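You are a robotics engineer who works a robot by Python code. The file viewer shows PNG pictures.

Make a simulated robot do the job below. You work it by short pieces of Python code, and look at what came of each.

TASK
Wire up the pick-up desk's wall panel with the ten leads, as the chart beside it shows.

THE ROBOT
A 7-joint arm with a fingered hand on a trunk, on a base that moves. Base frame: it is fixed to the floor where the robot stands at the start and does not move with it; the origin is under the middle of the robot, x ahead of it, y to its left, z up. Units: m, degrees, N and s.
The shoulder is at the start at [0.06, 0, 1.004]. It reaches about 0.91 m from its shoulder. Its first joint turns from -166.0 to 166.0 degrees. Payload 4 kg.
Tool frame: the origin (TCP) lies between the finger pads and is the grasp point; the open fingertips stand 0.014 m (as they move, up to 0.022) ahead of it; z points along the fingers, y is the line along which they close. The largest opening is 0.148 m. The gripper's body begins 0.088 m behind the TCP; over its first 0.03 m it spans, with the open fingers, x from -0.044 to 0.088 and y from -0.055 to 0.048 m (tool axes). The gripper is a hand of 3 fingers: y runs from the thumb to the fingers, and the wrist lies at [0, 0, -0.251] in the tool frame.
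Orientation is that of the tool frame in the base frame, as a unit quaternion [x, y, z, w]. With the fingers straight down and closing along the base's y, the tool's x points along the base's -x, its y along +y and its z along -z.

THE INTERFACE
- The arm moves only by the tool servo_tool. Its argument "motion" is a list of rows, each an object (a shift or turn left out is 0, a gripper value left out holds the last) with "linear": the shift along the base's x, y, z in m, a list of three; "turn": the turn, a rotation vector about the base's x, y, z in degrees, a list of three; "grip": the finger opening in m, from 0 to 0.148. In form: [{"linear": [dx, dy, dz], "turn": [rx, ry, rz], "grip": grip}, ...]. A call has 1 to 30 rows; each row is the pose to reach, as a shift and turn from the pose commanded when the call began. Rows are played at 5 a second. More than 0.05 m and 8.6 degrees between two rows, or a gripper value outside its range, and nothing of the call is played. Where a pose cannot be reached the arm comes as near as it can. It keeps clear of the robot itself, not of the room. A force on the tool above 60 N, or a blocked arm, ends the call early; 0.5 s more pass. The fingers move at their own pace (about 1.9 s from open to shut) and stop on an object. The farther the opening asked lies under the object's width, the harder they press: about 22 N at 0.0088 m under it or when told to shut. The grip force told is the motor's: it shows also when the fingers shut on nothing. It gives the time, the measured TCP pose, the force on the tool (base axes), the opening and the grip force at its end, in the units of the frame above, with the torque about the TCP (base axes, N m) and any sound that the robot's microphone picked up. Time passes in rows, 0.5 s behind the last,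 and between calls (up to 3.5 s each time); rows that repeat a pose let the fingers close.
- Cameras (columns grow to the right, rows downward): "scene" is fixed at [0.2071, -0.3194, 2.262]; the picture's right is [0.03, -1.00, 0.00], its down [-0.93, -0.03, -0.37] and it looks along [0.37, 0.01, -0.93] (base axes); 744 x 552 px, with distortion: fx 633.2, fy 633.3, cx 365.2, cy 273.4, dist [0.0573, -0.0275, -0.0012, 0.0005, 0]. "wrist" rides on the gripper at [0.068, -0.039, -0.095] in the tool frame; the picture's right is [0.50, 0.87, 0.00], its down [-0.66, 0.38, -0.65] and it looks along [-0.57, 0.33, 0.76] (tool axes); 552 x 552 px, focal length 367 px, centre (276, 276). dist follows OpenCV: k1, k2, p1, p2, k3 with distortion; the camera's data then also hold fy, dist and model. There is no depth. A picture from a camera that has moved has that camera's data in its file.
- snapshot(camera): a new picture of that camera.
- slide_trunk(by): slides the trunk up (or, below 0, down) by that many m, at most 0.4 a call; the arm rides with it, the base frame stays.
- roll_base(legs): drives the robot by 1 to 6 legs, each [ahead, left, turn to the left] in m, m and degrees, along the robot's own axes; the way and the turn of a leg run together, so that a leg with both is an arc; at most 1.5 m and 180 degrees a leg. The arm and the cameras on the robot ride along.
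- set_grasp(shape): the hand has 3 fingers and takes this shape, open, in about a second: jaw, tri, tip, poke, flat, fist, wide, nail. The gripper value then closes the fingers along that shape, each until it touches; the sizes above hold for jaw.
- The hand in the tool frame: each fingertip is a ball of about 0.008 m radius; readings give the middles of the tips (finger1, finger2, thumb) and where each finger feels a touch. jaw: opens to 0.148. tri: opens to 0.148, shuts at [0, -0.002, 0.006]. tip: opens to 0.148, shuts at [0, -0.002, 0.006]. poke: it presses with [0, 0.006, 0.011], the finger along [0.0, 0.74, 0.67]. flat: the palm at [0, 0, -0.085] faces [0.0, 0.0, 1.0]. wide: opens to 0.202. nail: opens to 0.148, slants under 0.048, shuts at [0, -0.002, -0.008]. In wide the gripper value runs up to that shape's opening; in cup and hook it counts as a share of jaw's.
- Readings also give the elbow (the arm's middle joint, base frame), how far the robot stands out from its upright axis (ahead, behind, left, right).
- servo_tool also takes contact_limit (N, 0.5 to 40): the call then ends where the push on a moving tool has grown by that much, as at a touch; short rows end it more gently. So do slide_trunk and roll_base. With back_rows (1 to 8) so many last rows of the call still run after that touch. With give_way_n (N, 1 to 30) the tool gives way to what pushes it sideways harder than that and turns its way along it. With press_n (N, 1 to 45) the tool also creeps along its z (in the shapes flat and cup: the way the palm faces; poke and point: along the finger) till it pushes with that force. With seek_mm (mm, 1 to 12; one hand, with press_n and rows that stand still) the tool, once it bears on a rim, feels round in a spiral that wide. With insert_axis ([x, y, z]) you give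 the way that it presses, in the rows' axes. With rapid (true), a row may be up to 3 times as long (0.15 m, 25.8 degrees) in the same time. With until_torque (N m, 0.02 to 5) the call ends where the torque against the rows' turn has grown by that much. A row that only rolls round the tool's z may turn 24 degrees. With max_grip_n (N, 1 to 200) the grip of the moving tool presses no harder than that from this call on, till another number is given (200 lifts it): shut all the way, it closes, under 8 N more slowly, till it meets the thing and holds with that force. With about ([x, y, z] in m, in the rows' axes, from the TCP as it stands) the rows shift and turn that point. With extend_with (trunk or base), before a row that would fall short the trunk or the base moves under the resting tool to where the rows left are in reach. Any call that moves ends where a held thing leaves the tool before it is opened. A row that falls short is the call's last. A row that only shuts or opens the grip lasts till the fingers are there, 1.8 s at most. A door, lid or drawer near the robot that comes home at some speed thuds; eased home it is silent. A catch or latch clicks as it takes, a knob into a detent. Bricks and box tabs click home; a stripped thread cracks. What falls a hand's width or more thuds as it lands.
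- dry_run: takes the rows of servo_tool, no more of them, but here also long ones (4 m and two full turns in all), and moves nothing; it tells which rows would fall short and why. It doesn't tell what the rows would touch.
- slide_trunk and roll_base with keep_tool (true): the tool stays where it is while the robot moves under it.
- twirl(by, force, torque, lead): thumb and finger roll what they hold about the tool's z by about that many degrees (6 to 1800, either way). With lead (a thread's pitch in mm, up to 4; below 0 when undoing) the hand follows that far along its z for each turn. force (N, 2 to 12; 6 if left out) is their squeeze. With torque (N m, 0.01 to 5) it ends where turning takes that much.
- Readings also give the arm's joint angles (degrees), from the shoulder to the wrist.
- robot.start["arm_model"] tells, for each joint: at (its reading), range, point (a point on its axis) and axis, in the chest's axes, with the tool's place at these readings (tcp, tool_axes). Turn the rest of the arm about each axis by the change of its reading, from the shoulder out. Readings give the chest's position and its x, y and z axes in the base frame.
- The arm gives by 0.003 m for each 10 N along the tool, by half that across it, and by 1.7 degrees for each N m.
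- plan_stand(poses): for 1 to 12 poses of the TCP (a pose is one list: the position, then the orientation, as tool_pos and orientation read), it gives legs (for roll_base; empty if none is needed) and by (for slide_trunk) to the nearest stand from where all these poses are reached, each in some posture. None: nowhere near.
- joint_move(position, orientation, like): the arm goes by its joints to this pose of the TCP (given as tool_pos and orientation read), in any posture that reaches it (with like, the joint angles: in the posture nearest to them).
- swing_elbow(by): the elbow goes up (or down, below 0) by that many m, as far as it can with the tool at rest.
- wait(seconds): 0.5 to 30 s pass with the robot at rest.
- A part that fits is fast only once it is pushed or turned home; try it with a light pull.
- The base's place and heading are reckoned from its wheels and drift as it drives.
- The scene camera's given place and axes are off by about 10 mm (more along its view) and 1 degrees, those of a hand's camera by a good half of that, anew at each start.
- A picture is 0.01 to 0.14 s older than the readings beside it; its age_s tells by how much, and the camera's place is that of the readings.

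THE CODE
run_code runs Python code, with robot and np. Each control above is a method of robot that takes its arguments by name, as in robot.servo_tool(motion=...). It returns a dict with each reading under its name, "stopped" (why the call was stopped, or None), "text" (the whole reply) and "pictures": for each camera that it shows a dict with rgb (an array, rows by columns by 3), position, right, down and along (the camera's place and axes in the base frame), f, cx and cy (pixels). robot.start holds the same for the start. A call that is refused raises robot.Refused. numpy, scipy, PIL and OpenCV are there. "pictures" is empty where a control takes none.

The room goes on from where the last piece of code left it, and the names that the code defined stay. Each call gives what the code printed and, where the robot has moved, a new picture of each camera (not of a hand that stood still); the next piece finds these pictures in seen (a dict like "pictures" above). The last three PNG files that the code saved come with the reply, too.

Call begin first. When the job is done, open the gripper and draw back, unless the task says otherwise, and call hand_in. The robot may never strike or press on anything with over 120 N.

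Request:
begin()

```text
The code runs in /workdir/runs/start0.
time: 0.0
tool_pos: [0.2402, -0.2367, 0.9881]
orientation: [0.0, 1.0, 0.001, 0.001]
contact_force: [-1.0, 0.0, -0.3]
torque: [0.02, 0.0, 0.03]
finger_gap: 0.1478
gripper_force: 0.0
shape: jaw
fingertips: [[0.071, 0.0409, 0.0056], [-0.0716, 0.0413, 0.0059], [0.0, -0.0815, 0.0059]]
joint angles: [-1.1, -12.8, -47.2, 123.2, -10.2, 65.9, -131.2]
elbow: [0.0082, -0.0246, 1.3373]
trunk travel left (down, up): [-0.439, 0.151]
robot x, y, heading: [-0.0015, -0.0022, 0.0]
stands out: [0.322, 0.285, 0.308, 0.328]
chest position: [-0.0009, 0.0009, 1.0042]
chest axes: [[1.0, 0.0, 0.0], [0.0, 1.0, 0.0], [0.0, 0.0, 1.0]]
at 0 s; pictures: scene, wrist
```

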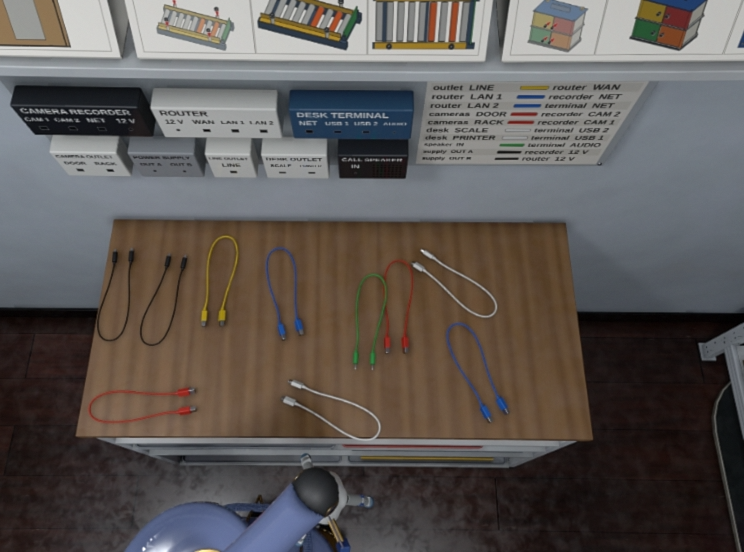

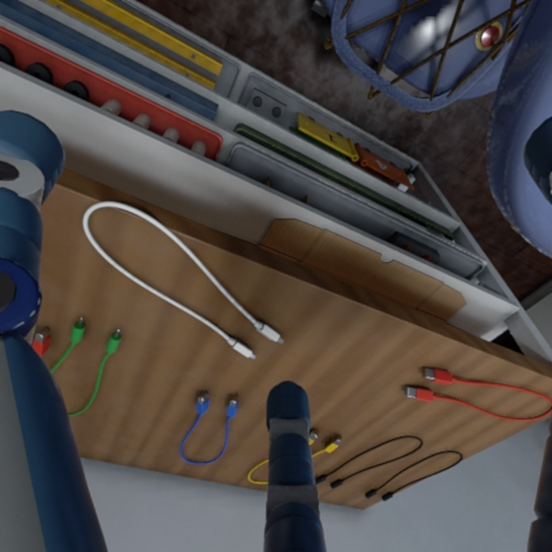

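```python
import numpy as np, cv2, json, os
from PIL import Image
print(robot.start.keys())
for k,v in robot.start.items():
    if k not in('pictures','text'): print(k, v)
for c,p in robot.start['pictures'].items():
    print(c,{k:v for k,v in p.items() if k!='rgb'})
im=robot.start['pictures']['scene']['rgb']
Image.fromarray(im[70:190,400:670]).resize((1350,600),Image.LANCZOS).save('a.png')
Image.fromarray(im[70:190,0:420]).resize((1680,480),Image.LANCZOS).save('b.png')
Image.fromarray(im[210:450,70:600]).resize((1590,720),Image.LANCZOS).save('c.png')
```

```text
dict_keys(['stopped', 'text', 'time', 'tool_pos', 'orientation', 'contact_force', 'torque', 'finger_gap', 'gripper_force', 'shape', 'fingertips', 'joint angles', 'elbow', 'trunk travel left (down, up)', 'robot x, y, heading', 'stands out', 'chest position', 'chest axes', 'pictures', 'arm_model'])
stopped None
time 0.0
tool_pos [0.2402, -0.2367, 0.9881]
orientation [0.0, 1.0, 0.001, 0.001]
contact_force [-1.0, 0.0, -0.3]
torque [0.02, 0.0, 0.03]
finger_gap 0.1478
gripper_force 0.0
shape jaw
fingertips [[0.071, 0.0409, 0.0056], [-0.0716, 0.0413, 0.0059], [0.0, -0.0815, 0.0059]]
joint angles [-1.1, -12.8, -47.2, 123.2, -10.2, 65.9, -131.2]
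elbow [0.0082, -0.0246, 1.3373]
trunk travel left (down, up) [-0.439, 0.151]
robot x, y, heading [-0.0015, -0.0022, 0.0]
stands out [0.322, 0.285, 0.308, 0.328]
chest position [-0.0009, 0.0009, 1.0042]
chest axes [[1.0, 0.0, 0.0], [0.0, 1.0, 0.0], [0.0, 0.0, 1.0]]
arm_model {'at': [-1.05, -12.75, -47.19, 123.16, -10.22, 65.92, -131.22], 'range': [[-164.0, 164.0], [-84.0, 118.0], [-147.0, 147.0], [2.0, 147.0], [-164.0, 164.0], [-115.0, 115.0], [-172.0, 172.0]], 'point': [[0.06, 0.0, -0.1617], [0.06, 0.0, 0.0002], [0.0378, -0.0004, 0.0987], [0.0104, -0.0277, 0.334], [0.0883, -0.1045, 0.3245], [0.2393, -0.2368, 0.2348], [0.2393, -0.2368, 0.1648]], 'axis': [[0.0, 0.0, -1.0], [-0.0184, 0.9998, 0.0], [-0.2206, -0.0041, 0.9753], [0.703, 0.6925, 0.1619], [0.6867, -0.6016, -0.408], [0.6589, 0.7522, -0.0001], [-0.0001, 0.0, -1.0]], 'slides': [False, False, False, False, False, False, False], 'tcp': [0.2393, -0.2368, -0.0159], 'tool_axes': [[-1.0, 0.0, 0.0001], [0.0, 1.0, 0.0], [-0.0001, 0.0, -1.0]]}
scene {'position': array([ 0.2071, -0.3194,  2.262 ]), 'right': array([ 0.0344, -0.9994,  0.    ]), 'down': array([-0.929 , -0.0319, -0.3687]), 'along': array([ 0.3685,  0.0127, -0.9295]), 'f': 633.2, 'cx': 365.2, 'cy': 273.4, 'fy': 633.3, 'dist': array([ 0.0573, -0.0275, -0.0012,  0.0005,  0.    ]), 'model': 'radial', 'age_s': 0.03}
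wrist {'position': array([ 0.1719, -0.2753,  1.0825]), 'right': array([-0.5004,  0.8658,  0.0009]), 'down': array([0.6556, 0.3782, 0.6536]), 'along': array([ 0.5655,  0.3276, -0.7568]), 'f': 367.0, 'cx': 276.0, 'cy': 276.0, 'age_s': 0.036}
at 0 s; pictures: a.png, b.png, c.png
```

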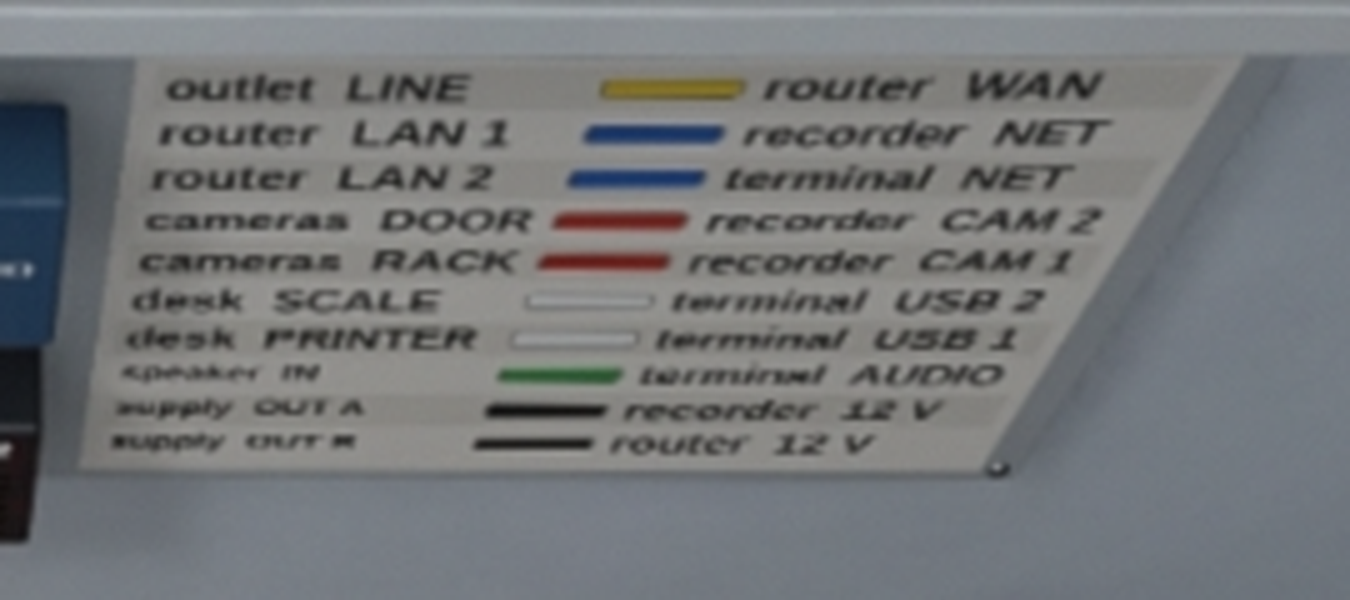

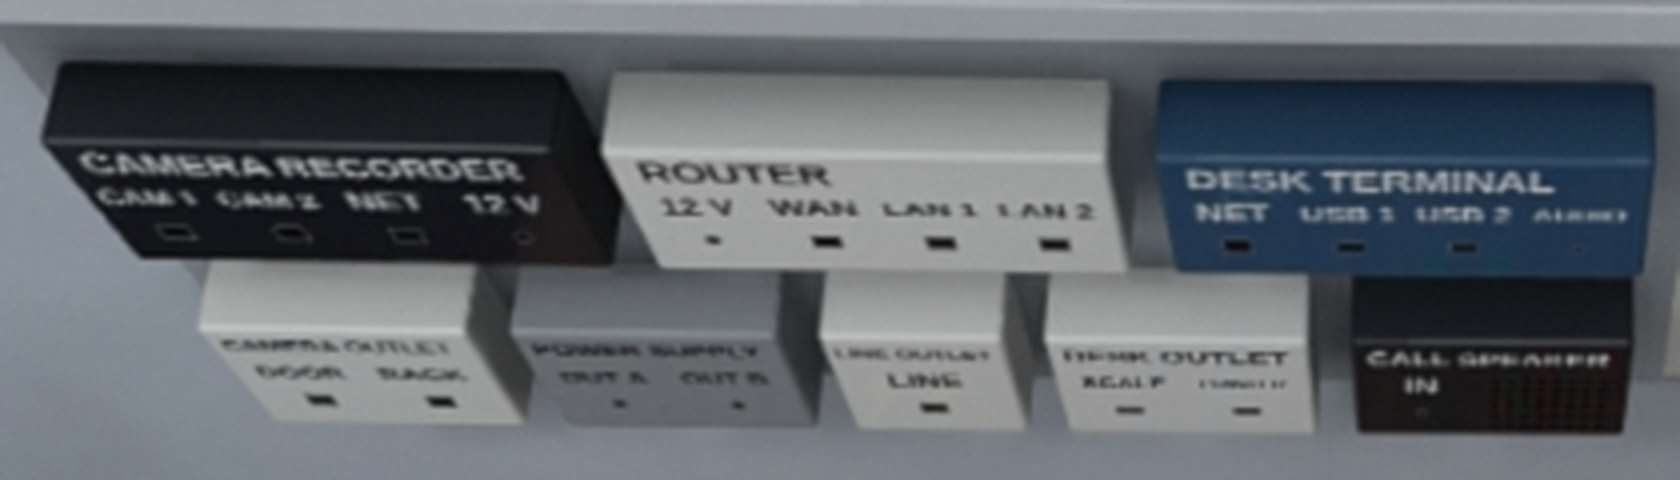

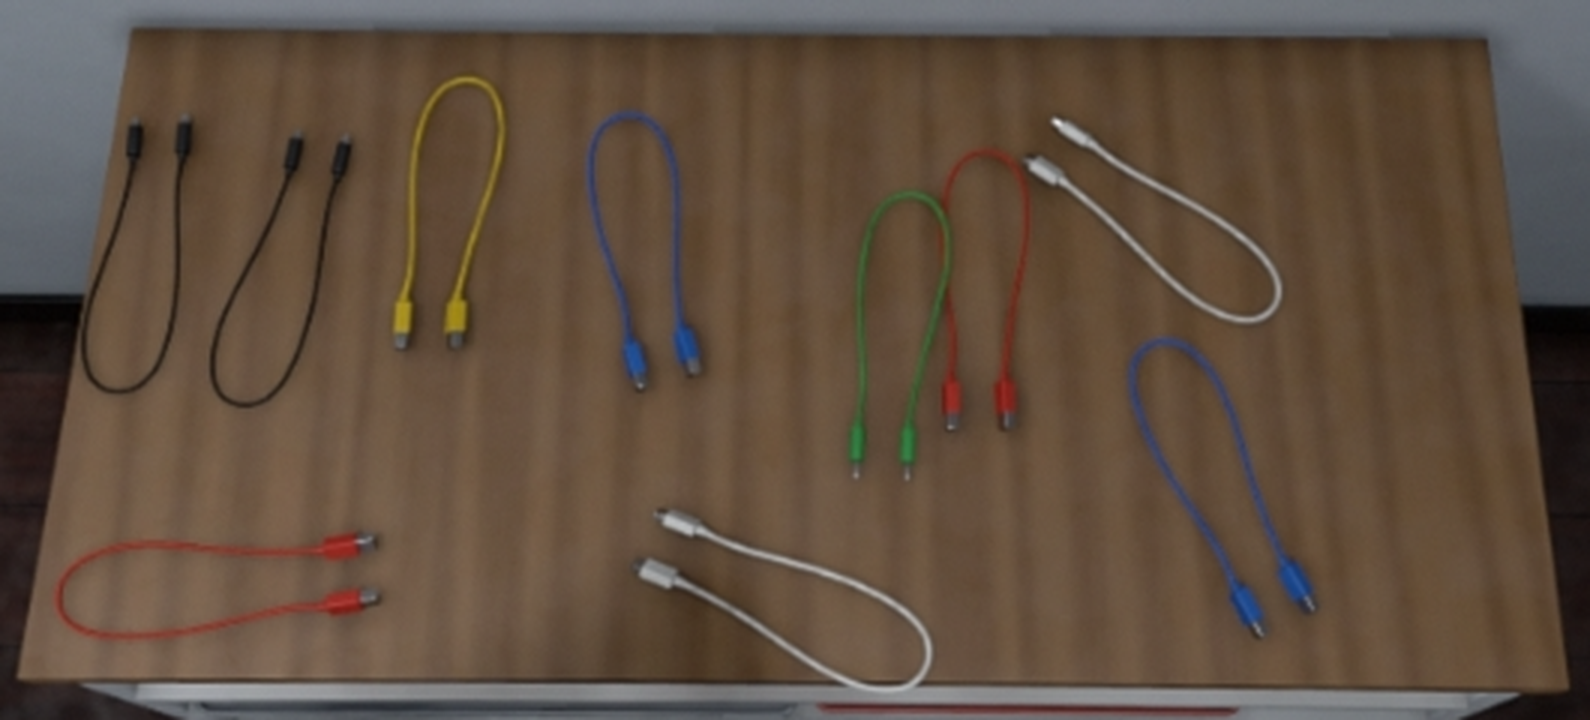

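```python
import time
from scipy.spatial.transform import Rotation as Rot
def ray(p,u,v):
    if 'dist' in p and p.get('dist') is not None:
        K=np.array([[p['f'],0,p['cx']],[0,p.get('fy',p['f']),p['cy']],[0,0,1]])
        x,y=cv2.undistortPoints(np.array([[[u,v]]],float),K,np.array(p['dist']))[0,0]
    else:
        x=(u-p['cx'])/p['f'];y=(v-p['cy'])/p['f']
    d=np.array(p['along'])+x*np.array(p['right'])+y*np.array(p['down'])
    return np.array(p['position'],float),d/np.linalg.norm(d)
def onplane(p,u,v,ax,val):
    o,d=ray(p,u,v); return o+d*(val-o[ax])/d[ax]
def tri(rays):
    A=np.zeros((3,3));b=np.zeros(3)
    for o,d in rays:
        M=np.eye(3)-np.outer(d,d);A+=M;b+=M@o
    X=np.linalg.solve(A,b)
    return X,[float(np.linalg.norm(np.cross(X-o,d))) for o,d in rays]
def proj(p,X):
    X=np.array(X)-p['position']
    x=X@p['right']/(X@p['along']);y=X@p['down']/(X@p['along'])
    if p.get('dist') is not None:
        k1,k2,p1,p2,k3=p['dist'];r2=x*x+y*y;c=1+k1*r2+k2*r2*r2+k3*r2**3
        x,y=x*c+2*p1*x*y+p2*(r2+2*x*x),y*c+p1*(r2+2*y*y)+2*p2*x*y
    return np.array([p['cx']+p['f']*x,p['cy']+p.get('fy',p['f'])*y])
np.set_printoptions(precision=4,suppress=True,linewidth=160)
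S0=robot.start['pictures']['scene'];W0=robot.start['pictures']['wrist']
for s,w in [((296,384),(267,331)),((289,401),(243,350)),((185,392),(420,394)),((185,411),(440,376)),((282,329),(232,409)),((299,326),(202,405)),((113,219),(365,509))]:
    print(tri([ray(S0,*s),ray(W0,*w)]))
```

```text
(array([ 0.5003, -0.125 ,  0.7727]), [0.02294108592075505, 0.022941085920755076])
(array([ 0.4604, -0.1442,  0.8386]), [0.004124054748083579, 0.004124054748083724])
(array([0.4678, 0.1083, 0.8119]), [0.011243215978878132, 0.011243215978878153])
(array([0.425 , 0.1016, 0.8113]), [0.0110776549079343, 0.01107765490793439])
(array([ 0.6299, -0.0959,  0.8088]), [0.011115329130537775, 0.011115329130537872])
(array([ 0.6399, -0.1366,  0.8088]), [0.009980412791452406, 0.009980412791452429])
(array([0.9039, 0.3631, 0.7961]), [0.017226820434162134, 0.01722682043416217])
at 0 s; pictures: none, as the robot has not moved
```

```python
for n,uv in dict(bl=(113,219),br=(566,223),fl=(76,436),fr=(592,440)).items(): print(n,onplane(S0,*uv,2,0.81))
plugs=dict(k1a=(115,257),k1b=(131,256),k2a=(168,262),k2b=(184,263),ya=(204,316),yb=(222,315),b1a=(282,329),b1b=(299,326),ga=(356,357),gb=(373,358),r1a=(387,343),r1b=(405,342),w1a=(427,254),w1b=(418,266),b2a=(485,411),b2b=(502,403),w2a=(296,384),w2b=(289,401),r2a=(185,392),r2b=(185,411))
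for n,uv in plugs.items(): print(n,onplane(S0,*uv,2,0.815))
socks=dict(cam1=(44,128),cam2=(73,128),rnet=(102,129),r12=(131,129),ro12=(178,130),wan=(207,130),lan1=(235,131),lan2=(264,131),tnet=(309,131),usb1=(338,132),usb2=(366,132),audio=(394,132),door=(80,170),rack=(110,170),outa=(155,171),outb=(184,171),line=(233,172),scale=(282,172),printer=(311,173),spk=(355,173))
for n,uv in socks.items(): print(n,onplane(S0,*uv,0,0.85))
print(onplane(S0,300,66,0,0.75),onplane(S0,300,80,0,0.9))
```

```text
bl [0.9085 0.3438 0.81  ]
br [ 0.9371 -0.8027  0.81  ]
fl [0.3732 0.3272 0.81  ]
fr [ 0.4031 -0.8149  0.81  ]
k1a [0.8027 0.3182 0.815 ]
k1b [0.8068 0.2797 0.815 ]
k2a [0.794 0.187 0.815]
k2b [0.7928 0.1476 0.815 ]
ya [0.6581 0.0812 0.815 ]
yb [0.662  0.0387 0.815 ]
b1a [ 0.6321 -0.1071  0.815 ]
b1b [ 0.6408 -0.1469  0.815 ]
ga [ 0.5702 -0.2854  0.815 ]
gb [ 0.5692 -0.3251  0.815 ]
r1a [ 0.6063 -0.357   0.815 ]
r1b [ 0.6102 -0.3993  0.815 ]
w1a [ 0.8379 -0.4514  0.815 ]
w1b [ 0.8049 -0.4292  0.815 ]
b2a [ 0.4564 -0.581   0.815 ]
b2b [ 0.4758 -0.62    0.815 ]
w2a [ 0.5023 -0.1502  0.815 ]
w2b [ 0.4631 -0.1373  0.815 ]
r2a [0.4762 0.1005 0.815 ]
r2b [0.4336 0.0944 0.815 ]
cam1 [0.85   0.2759 1.2925]
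cam2 [0.85   0.2233 1.296 ]
rnet [0.85   0.172  1.2963]
r12 [0.85   0.1195 1.2997]
ro12 [0.85   0.0357 1.302 ]
wan [ 0.85   -0.0165  1.3052]
lan1 [ 0.85   -0.0661  1.3051]
lan2 [ 0.85   -0.118   1.3082]
tnet [ 0.85   -0.1981  1.3126]
usb1 [ 0.85   -0.2492  1.3123]
usb2 [ 0.85   -0.2987  1.3148]
audio [ 0.85   -0.3478  1.3172]
door [0.85   0.2725 1.1497]
rack [0.85   0.2115 1.154 ]
outa [0.85   0.1217 1.1565]
outb [0.85   0.0631 1.1605]
line [ 0.85   -0.0346  1.1631]
scale [ 0.85   -0.1327  1.1694]
printer [ 0.85   -0.19    1.1691]
spk [ 0.85   -0.2772  1.1743]
[ 0.75   -0.2174  1.603 ] [ 0.9    -0.1858  1.3861]
at 0 s; pictures: none, as the robot has not moved
```

```python
last=robot.start
def show(r):
    print({k:r.get(k) for k in ['stopped','tool_pos','orientation','contact_force','finger_gap','gripper_force','fingertips']})
for shape in ['jaw','tip','nail']:
    r=robot.set_grasp(shape=shape)
    print(shape)
    for g in [0.08,0.05,0.04,0.03,0.02,0.01,0.0]:
        r=robot.servo_tool(motion=[{'grip':g}]*2)
        print(g,r['finger_gap'],r['fingertips'])
        if g==0.02: Image.fromarray(r['pictures']['wrist']['rgb']).save(f'{shape}.png') if r['pictures'] else None
print(r['text'])
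```

```text
jaw
0.08 0.0793 [[0.0406, 0.0234, 0.0062], [-0.0412, 0.0232, 0.0056], [-0.0006, -0.0481, 0.0065]]
0.05 0.0492 [[0.0288, 0.0154, 0.0059], [-0.029, 0.0158, 0.0061], [-0.0003, -0.0332, 0.0062]]
0.04 0.0405 [[0.0238, 0.0142, 0.0063], [-0.0248, 0.0145, 0.0057], [-0.0005, -0.0279, 0.0063]]
0.03 0.0308 [[0.0186, 0.0113, 0.0051], [-0.0191, 0.0109, 0.0053], [0.0001, -0.0233, 0.0059]]
0.02 0.02 [[0.0129, 0.0062, 0.005], [-0.0131, 0.0063, 0.0049], [0.0002, -0.0161, 0.0049]]
0.01 0.0124 [[0.0065, 0.0036, 0.0033], [-0.0071, 0.0035, 0.0029], [0.0008, -0.0102, 0.0036]]
0.0 0.0 [[0.0049, 0.0027, 0.0058], [-0.0044, 0.0022, 0.0057], [0.0003, -0.0055, 0.0051]]
tip
0.08 0.0794 [[0.0404, 0.0232, 0.0061], [-0.0414, 0.0232, 0.006], [0.0001, -0.0485, 0.0056]]
0.05 0.0482 [[0.0282, 0.0169, 0.0057], [-0.0279, 0.0166, 0.0062], [0.0, -0.0329, 0.0059]]
0.04 0.0407 [[0.0244, 0.0138, 0.0048], [-0.0242, 0.0132, 0.0051], [0.0, -0.0266, 0.0051]]
0.03 0.0306 [[0.0189, 0.0109, 0.0055], [-0.0189, 0.0106, 0.0054], [0.0001, -0.0219, 0.0061]]
0.02 0.0194 [[0.014, 0.0074, 0.0038], [-0.0142, 0.0077, 0.0048], [-0.0006, -0.0177, 0.0059]]
0.01 0.0096 [[0.0083, 0.0052, 0.0051], [-0.0077, 0.0047, 0.0048], [-0.0005, -0.0108, 0.0053]]
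0.0 0.0 [[0.0044, 0.0027, 0.0062], [-0.0049, 0.0029, 0.0065], [-0.0002, -0.0066, 0.0059]]
nail
0.08 0.0799 [[0.0401, 0.0232, 0.0052], [-0.0413, 0.0236, 0.0054], [0.0002, -0.049, 0.0053]]
0.05 0.0502 [[0.0288, 0.0153, -0.0075], [-0.0278, 0.0158, -0.007], [-0.0005, -0.0334, -0.0063]]
0.04 0.0393 [[0.0238, 0.0136, -0.009], [-0.0235, 0.0141, -0.0083], [0.0006, -0.0283, -0.0079]]
0.03 0.0279 [[0.0161, 0.0097, -0.0096], [-0.0164, 0.0102, -0.0104], [0.0, -0.021, -0.0083]]
0.02 0.0187 [[0.0151, 0.0085, -0.0077], [-0.0152, 0.0079, -0.0072], [0.0001, -0.0185, -0.0078]]
0.01 0.0095 [[0.0107, 0.0051, -0.0084], [-0.0112, 0.006, -0.0089], [0.0001, -0.0124, -0.0079]]
0.0 0.0 [[0.0062, 0.0035, -0.0078], [-0.0051, 0.0046, -0.0089], [0.0001, -0.0047, -0.0087]]
time: 29.9
tool_pos: [0.2402, -0.2367, 0.9881]
orientation: [0.0, 1.0, 0.001, 0.001]
contact_force: [0.3, 0.6, -0.9]
mean force: [-0.1, 0.2, 0.0]
torque: [-0.01, -0.01, 0.04]
finger_gap: 0.0
gripper_force: 22.0
shape: nail
fingertips: [[0.0062, 0.0035, -0.0078], [-0.0051, 0.0046, -0.0089], [0.0001, -0.0047, -0.0087]]
joint angles: [-1.1, -12.8, -47.2, 123.2, -10.2, 65.9, -131.2]
elbow: [0.0082, -0.0246, 1.3373]
joints allow a turn about the tool's z of: [310.0, -100.0]
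trunk travel left (down, up): [-0.439, 0.151]
robot x, y, heading: [-0.0015, -0.0022, 0.0]
stands out: [0.297, 0.285, 0.308, 0.298]
chest position: [-0.0009, 0.0009, 1.0042]
chest axes: [[1.0, 0.0, 0.0], [0.0, 1.0, 0.0], [0.0, 0.0, 1.0]]
at 30 s; pictures: scene, wrist
```

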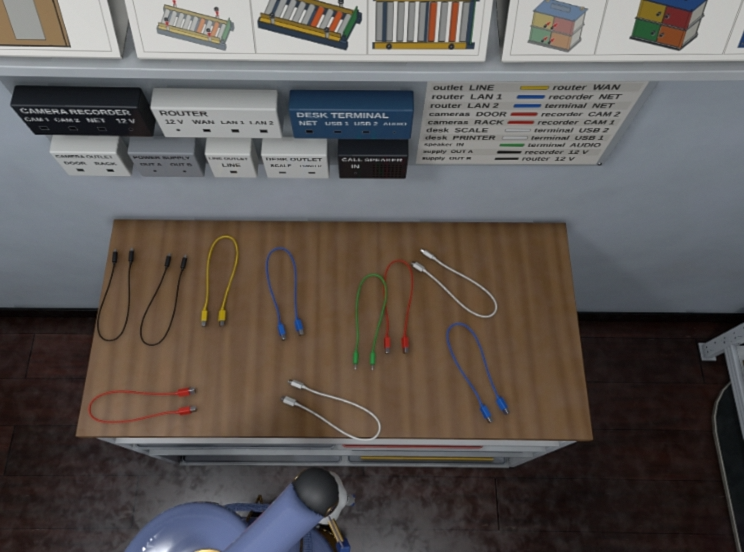

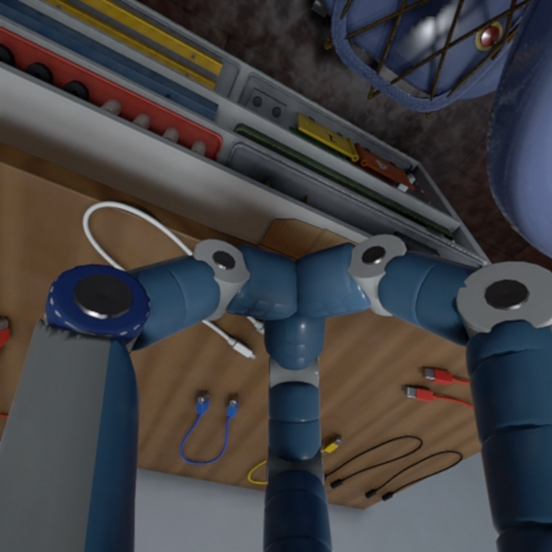

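```python
ST={'r':r}
def upd(r):
    ST['r']=r
    return r
def pose():
    r=ST['r']; return np.array(r['tool_pos'],float),Rot.from_quat(r['orientation'])
def brief(r=None):
    r=r or ST['r']
    print('stop',r.get('stopped'),'pos',r['tool_pos'],'q',r['orientation'],'F',r['contact_force'],'gap',r['finger_gap'],'gf',r['gripper_force'],'J',r['joint angles'])
def mkrows(dp,dR,step=0.035,astep=7,grip=None):
    rv=dR.as_rotvec(degrees=True)
    n=max(1,int(np.ceil(max(np.linalg.norm(dp)/step,np.linalg.norm(rv)/astep))))
    rows=[]
    for i in range(1,n+1):
        row={'linear':[float(x) for x in dp*i/n],'turn':[float(x) for x in rv*i/n]}
        if grip is not None: row['grip']=grip
        rows.append(row)
    return rows
def goto(p=None,R=None,step=0.035,astep=7,grip=None,hold=1,**kw):
    for it in range(8):
        p0,R0=pose()
        pt=p0 if p is None else np.array(p,float); Rt=R0 if R is None else R
        rows=mkrows(pt-p0,Rt*R0.inv(),step,astep,grip)
        full=len(rows)+hold<=30
        rows=(rows+[rows[-1]]*hold) if full else rows[:min(29,len(rows))]
        r=upd(robot.servo_tool(motion=rows,**kw))
        if r['stopped']: print('STOPPED',r['stopped']); break
        if full: break
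        p=pt;R=Rt
    p0,R0=pose()
    e=np.linalg.norm(p0-pt);ea=np.degrees((Rt*R0.inv()).magnitude())
    if e>0.003 or ea>1.5: print('goto err',round(e,4),round(ea,1))
    return r
def dry(p,R):
    p0,R0=pose()
    return robot.dry_run(motion=mkrows(np.array(p)-p0,R*R0.inv(),0.1,15))['text']
CP=np.array([0.068,-0.039,-0.095])
_p,_R=np.array(robot.start['tool_pos']),Rot.from_quat(robot.start['orientation'])
CAX=_R.inv().apply(np.array([W0['right'],W0['down'],W0['along']])).T
CP=_R.inv().apply(W0['position']-_p)
print(CP,CAX)
def campose(pos,along,down):
    a=np.array(along,float);a/=np.linalg.norm(a);d=np.array(down,float);d-=a*(d@a);d/=np.linalg.norm(d);rr=np.cross(d,a)
    R=Rot.from_matrix(np.array([rr,d,a]).T@np.linalg.inv(CAX))
    return np.array(pos)-R.apply(CP),R
def snap(c='wrist'):
    r=robot.snapshot(camera=c)
    return r['pictures'][c]
upd(robot.set_grasp(shape='jaw'))
p,R=campose([0.55,-0.1,1.22],[1,0,0],[0,0,1])
print(p,R.as_matrix()); print(dry(p,R))
```

```text
[ 0.0681 -0.0384 -0.0946] [[ 0.5004 -0.6569 -0.564 ]
 [ 0.8658  0.3795  0.3261]
 [-0.0002 -0.6515  0.7586]]
[ 0.6727 -0.1008  1.2177] [[-0.564   0.3261  0.7586]
 [ 0.5004  0.8658 -0.0002]
 [-0.6569  0.3795 -0.6515]]
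every row is in reach
fingertips at the last pose, as now bent (base frame): [[0.652, -0.035, 1.183], [0.728, -0.101, 1.271], [0.651, -0.168, 1.183]]
at 31 s; pictures: scene, wrist
```

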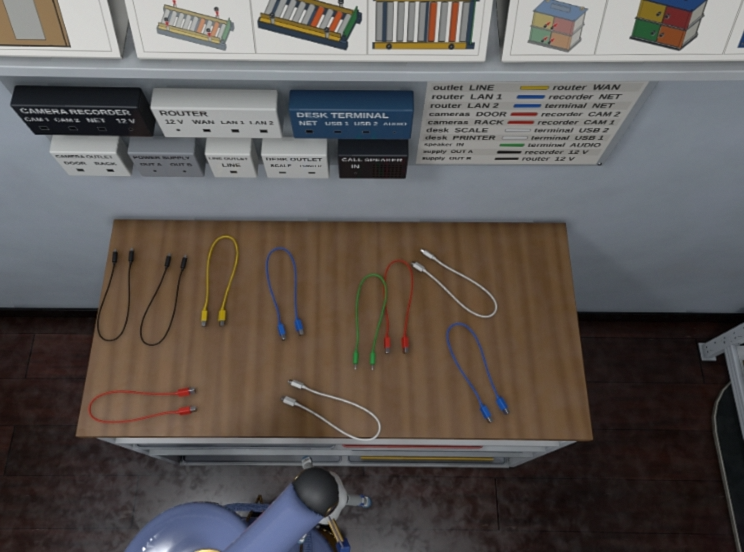

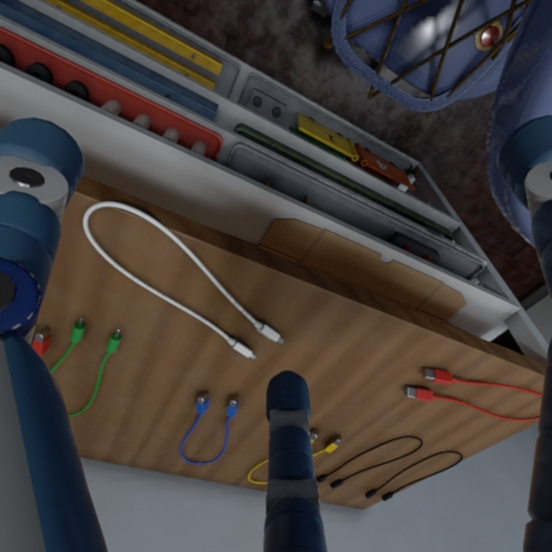

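```python
r=goto(p,R);brief()
V={}
V['p1']=r['pictures']['wrist']
Image.fromarray(V['p1']['rgb'][::-1,::-1]).resize((1104,1104),Image.LANCZOS).save('a.png')
```

```text
stop None pos [0.672, -0.1024, 1.2182] q [0.235, 0.879, 0.106, 0.401] F [0.1, 0.6, -0.4] gap 0.1469 gf 0.1 J [-11.5, 15.6, -33.3, 72.2, 28.5, 49.1, -87.1]
Traceback (most recent call last):
  File "code6", line 4, in <module>
    V['p1']=r['pictures']['wrist']
            ~~~~~~~~~~~~~^^^^^^^^^
KeyError: 'wrist'
at 34 s; pictures: scene, wrist
```

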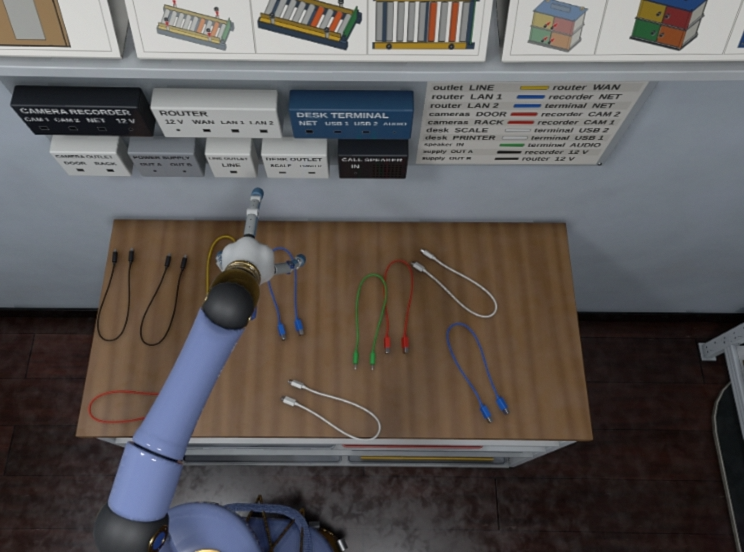

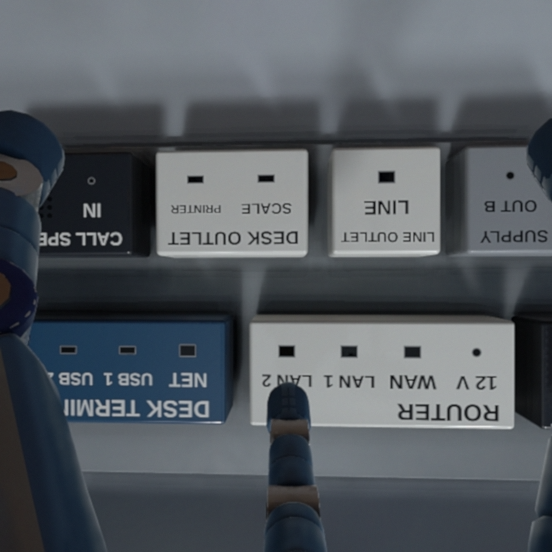

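```python
def keep(name):
    pic=snap('wrist'); pic=dict(pic); pic['tp'],pic['tR']=pose(); pic['base']=ST['r']['robot x, y, heading']; V[name]=pic; return pic
def crop(pic,u,v,h=40,s=8,flip=False):
    im=Image.fromarray(pic['rgb']).crop((int(u-h),int(v-h),int(u+h),int(v+h))).resize((2*h*s,2*h*s),Image.BICUBIC)
    return im.rotate(180) if flip else im
def sheet(ims,cols,name):
    w,h=ims[0].size; rows=(len(ims)+cols-1)//cols
    S=Image.new('RGB',(w*cols,h*rows))
    for i,im in enumerate(ims): S.paste(im,((i%cols)*w,(i//cols)*h))
    S.save(name)
keep('p1')
views=[([0.58,0.15,1.22],[1,0,0],[0,0,1]),([0.66,0.20,1.22],[1,0,0],[0,0,1]),([0.66,0.05,1.22],[1,0,0],[0,0,1]),([0.66,-0.1,1.22],[1,0,0],[0,0,1]),([0.66,-0.25,1.22],[1,0,0],[0,0,1]),([0.56,-0.3,1.22],[1,0,0],[0,0,1])]
for i,v in enumerate(views):
    p,R=campose(*v); print(dry(p,R).split('\n')[0])
    
```

```text
every row is in reach
would fall short: row 4 (row 4: the arm is stretched; short by 0.032 m and 0.0 degrees; the last pose is in reach with the trunk moved by 0.15 m; with extend_with the robot looks for a place from which the rows are in reach)
every row is in reach
every row is in reach
would fall short: row 2 (row 2: the arm is stretched; short by 0.045 m and 0.0 degrees; the last pose is in reach with the trunk moved by 0.1 m; with extend_with the robot looks for a place from which the rows are in reach)
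every row is in reach
at 34 s; pictures: scene, wrist
```

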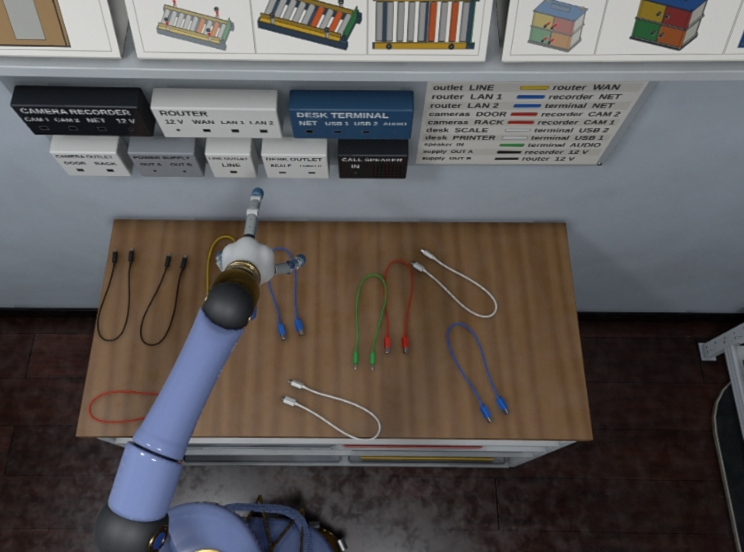

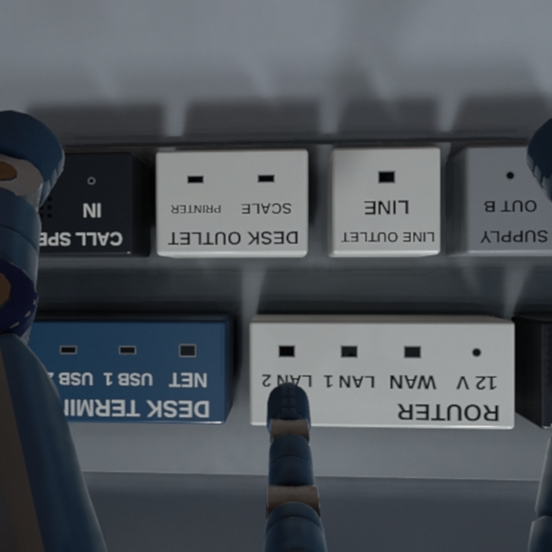

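```python
print(tri([ray(S0,233,172),ray(V['p1'],386.5,177.5)]),tri([ray(S0,264,131),ray(V['p1'],286.5,351.5)]))
```

```text
(array([ 0.8639, -0.0175,  1.1357]), [0.010216474556513684, 0.01021647455651368]) (array([ 0.8666, -0.1021,  1.2842]), [0.010570815822687925, 0.010570815822687955])
at 34 s; pictures: none, as the robot has not moved
```

```python
r=upd(robot.slide_trunk(by=0.14,keep_tool=True));brief()
views=[([0.56,0.17,1.21],[1,0,0],[0,0,1]),([0.645,0.22,1.21],[1,0,0],[0,0,1]),([0.645,0.07,1.21],[1,0,0],[0,0,1]),([0.645,-0.08,1.21],[1,0,0],[0,0,1]),([0.645,-0.25,1.21],[1,0,0],[0,0,1]),([0.56,-0.3,1.21],[1,0,0],[0,0,1])]
for i,v in enumerate(views):
    p,R=campose(*v); goto(p,R,hold=2); brief(); keep(f'q{i}')
sheet([Image.fromarray(V[f'q{i}']['rgb']) for i in range(6)],3,'a.png')
```

```text
stop None pos [0.6731, -0.1013, 1.2169] q [0.234, 0.879, 0.106, 0.402] F [-0.7, 0.5, 0.1] gap 0.1469 gf 0.1 J [-9.8, 15.9, -28.4, 95.9, 43.0, 27.1, -105.8]
stop None pos [0.6827, 0.167, 1.2095] q [0.237, 0.877, 0.108, 0.404] F [0.1, -0.2, -0.4] gap 0.1469 gf 0.1 J [-58.8, 26.9, -51.6, 90.8, 14.8, 23.7, -51.0]
stop None pos [0.7666, 0.2209, 1.2061] q [0.237, 0.877, 0.109, 0.403] F [0.5, 0.5, 0.2] gap 0.1469 gf 0.0 J [-45.5, 44.0, -44.4, 61.4, 19.7, 35.9, -47.3]
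goto err 0.003 0.4
stop None pos [0.7683, 0.0663, 1.2084] q [0.235, 0.877, 0.111, 0.405] F [0.6, -1.1, -0.5] gap 0.1469 gf 0.2 J [-28.4, 33.2, -33.4, 74.9, 25.8, 27.9, -69.8]
goto err 0.0046 0.4
stop None pos [0.7663, -0.0765, 1.2078] q [0.235, 0.879, 0.108, 0.4] F [0.0, 0.4, -0.2] gap 0.1469 gf 0.1 J [-5.6, 31.5, -22.1, 74.4, 36.3, 30.8, -92.4]
stop None pos [0.7692, -0.2519, 1.2063] q [0.233, 0.878, 0.107, 0.404] F [-0.6, 0.4, -0.1] gap 0.1469 gf 0.1 J [17.8, 42.3, -16.5, 55.2, 45.3, 44.3, -108.0]
stop None pos [0.6835, -0.3021, 1.209] q [0.235, 0.878, 0.108, 0.403] F [-0.4, -0.6, 0.4] gap 0.1469 gf 0.1 J [27.4, 31.4, -11.8, 72.6, 50.0, 43.6, -122.5]
at 46 s; pictures: scene, wrist, a.png
```

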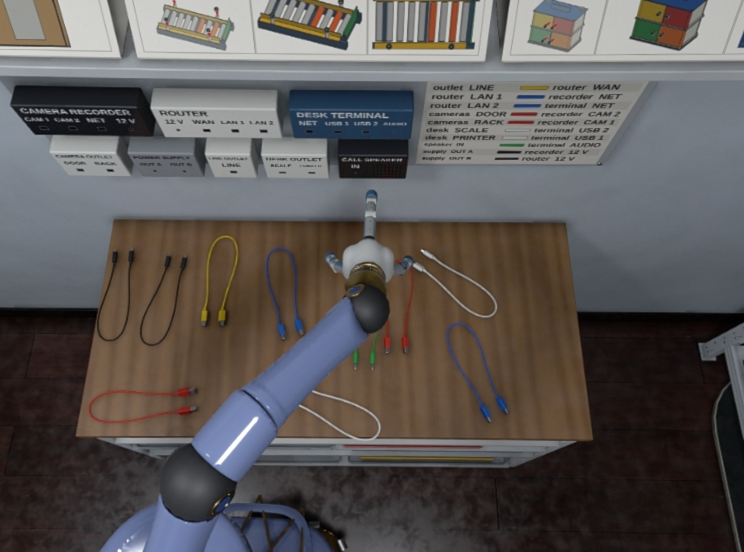

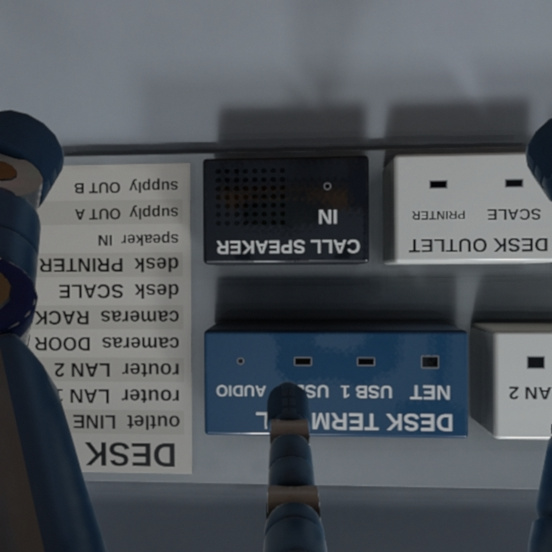

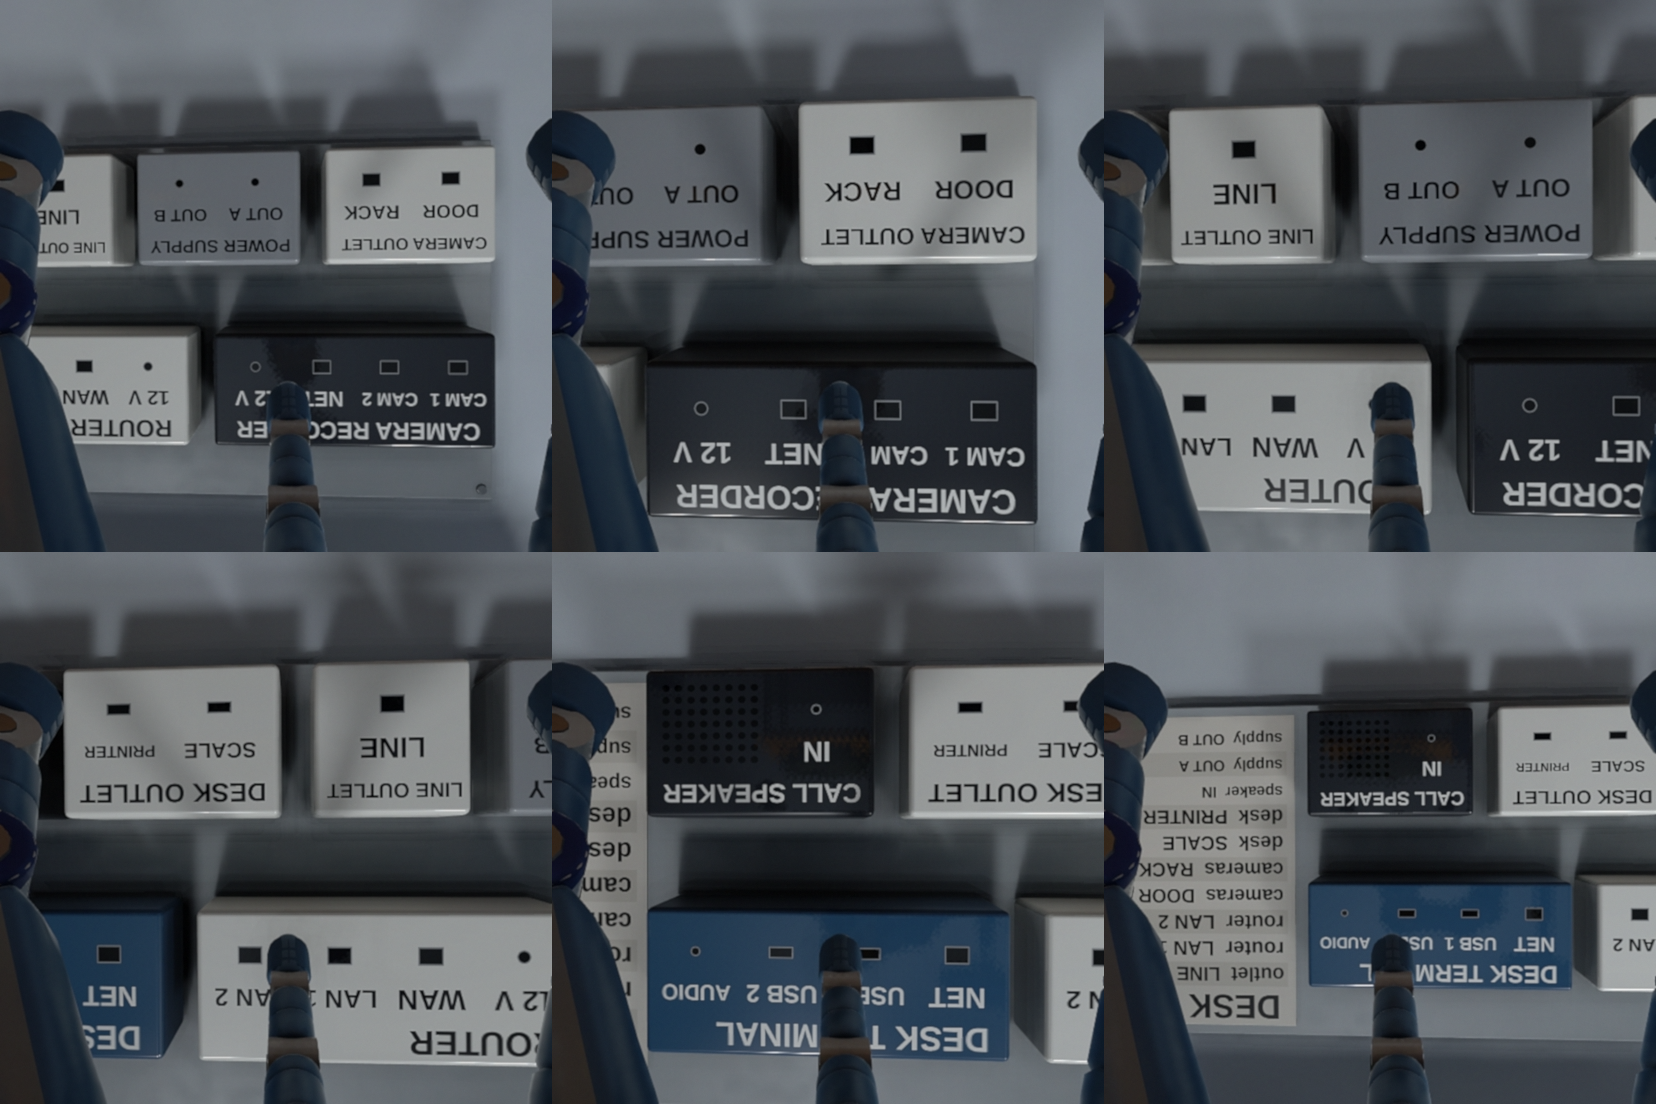

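```python
p,R=campose([0.50,-0.42,1.25],[1,-0.3,0],[0,0,1]); goto(p,R,hold=2); keep('chart')
Image.fromarray(V['chart']['rgb'][::-1,::-1]).resize((1104,1104),Image.LANCZOS).save('b.png')
views=[([0.60,-0.22,1.21],[1,0.45,0],[0,0,1]),([0.60,-0.05,1.21],[1,0,0],[0,1,1]),([0.60,-0.05,1.25],[1,0,-0.1],[0,1,0]),([0.60,-0.05,1.21],[1,0,0],[0,-1,1]),([0.60,0.1,1.21],[1,-0.45,0],[0,-0.3,1]),([0.62,-0.05,1.10],[1,0,0.35],[0,0,1])]
for i,v in enumerate(views):
    p,R=campose(*v); t=dry(p,R); print(t.split('\n')[0])
    if 'every row' in t:
        goto(p,R,hold=2); brief(); keep(f'h{i}'); print(ST['r']['robot x, y, heading'])
sheet([Image.fromarray(V[f'h{i}']['rgb']) for i in range(6) if f'h{i}' in V],3,'a.png')
```

```text
every row is in reach
stop None pos [0.7115, -0.1706, 1.2069] q [0.049, 0.909, 0.186, 0.37] F [-0.2, -0.2, 0.2] gap 0.1469 gf 0.1 J [23.9, 33.3, -5.6, 69.4, 51.3, 54.1, -134.3]
[-0.0015, -0.0022, 0.0]
every row is in reach
goto err 0.0034 0.2
stop None pos [0.7212, -0.0492, 1.209] q [0.063, 0.852, -0.235, 0.464] F [-0.3, -0.6, -1.0] gap 0.1469 gf 0.0 J [-53.1, 41.6, -68.8, 93.1, 6.7, 13.3, -76.0]
[-0.0015, -0.0022, 0.0]
every row is in reach
stop None pos [0.7241, -0.0522, 1.2373] q [-0.145, 0.718, -0.539, 0.417] F [-0.4, -0.1, -0.4] gap 0.1469 gf 0.1 J [-61.1, 70.4, -89.3, 95.1, -6.1, 7.5, -76.7]
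[-0.0015, -0.0022, 0.0]
every row is in reach
stop None pos [0.7215, -0.0501, 1.2076] q [0.371, 0.769, 0.436, 0.284] F [-0.7, -0.4, -1.0] gap 0.1469 gf 0.1 J [8.5, 28.6, -15.3, 86.7, 81.6, 50.5, -107.3]
[-0.0015, -0.0022, 0.0]
every row is in reach
stop None pos [0.7115, 0.0487, 1.208] q [0.46, 0.775, 0.145, 0.407] F [-0.4, -0.2, -0.2] gap 0.1469 gf 0.2 J [-51.3, 31.0, -57.9, 90.2, 25.9, 22.8, -38.3]
[-0.0015, -0.0022, 0.0]
every row is in reach
stop None pos [0.7389, -0.0526, 1.1381] q [0.213, 0.798, 0.144, 0.544] F [-0.2, 0.5, -0.5] gap 0.1469 gf 0.2 J [17.0, 28.0, 13.3, 105.8, -6.3, -21.3, -62.0]
[-0.0015, -0.0022, 0.0]
at 62 s; pictures: scene, wrist, b.png, a.png
```

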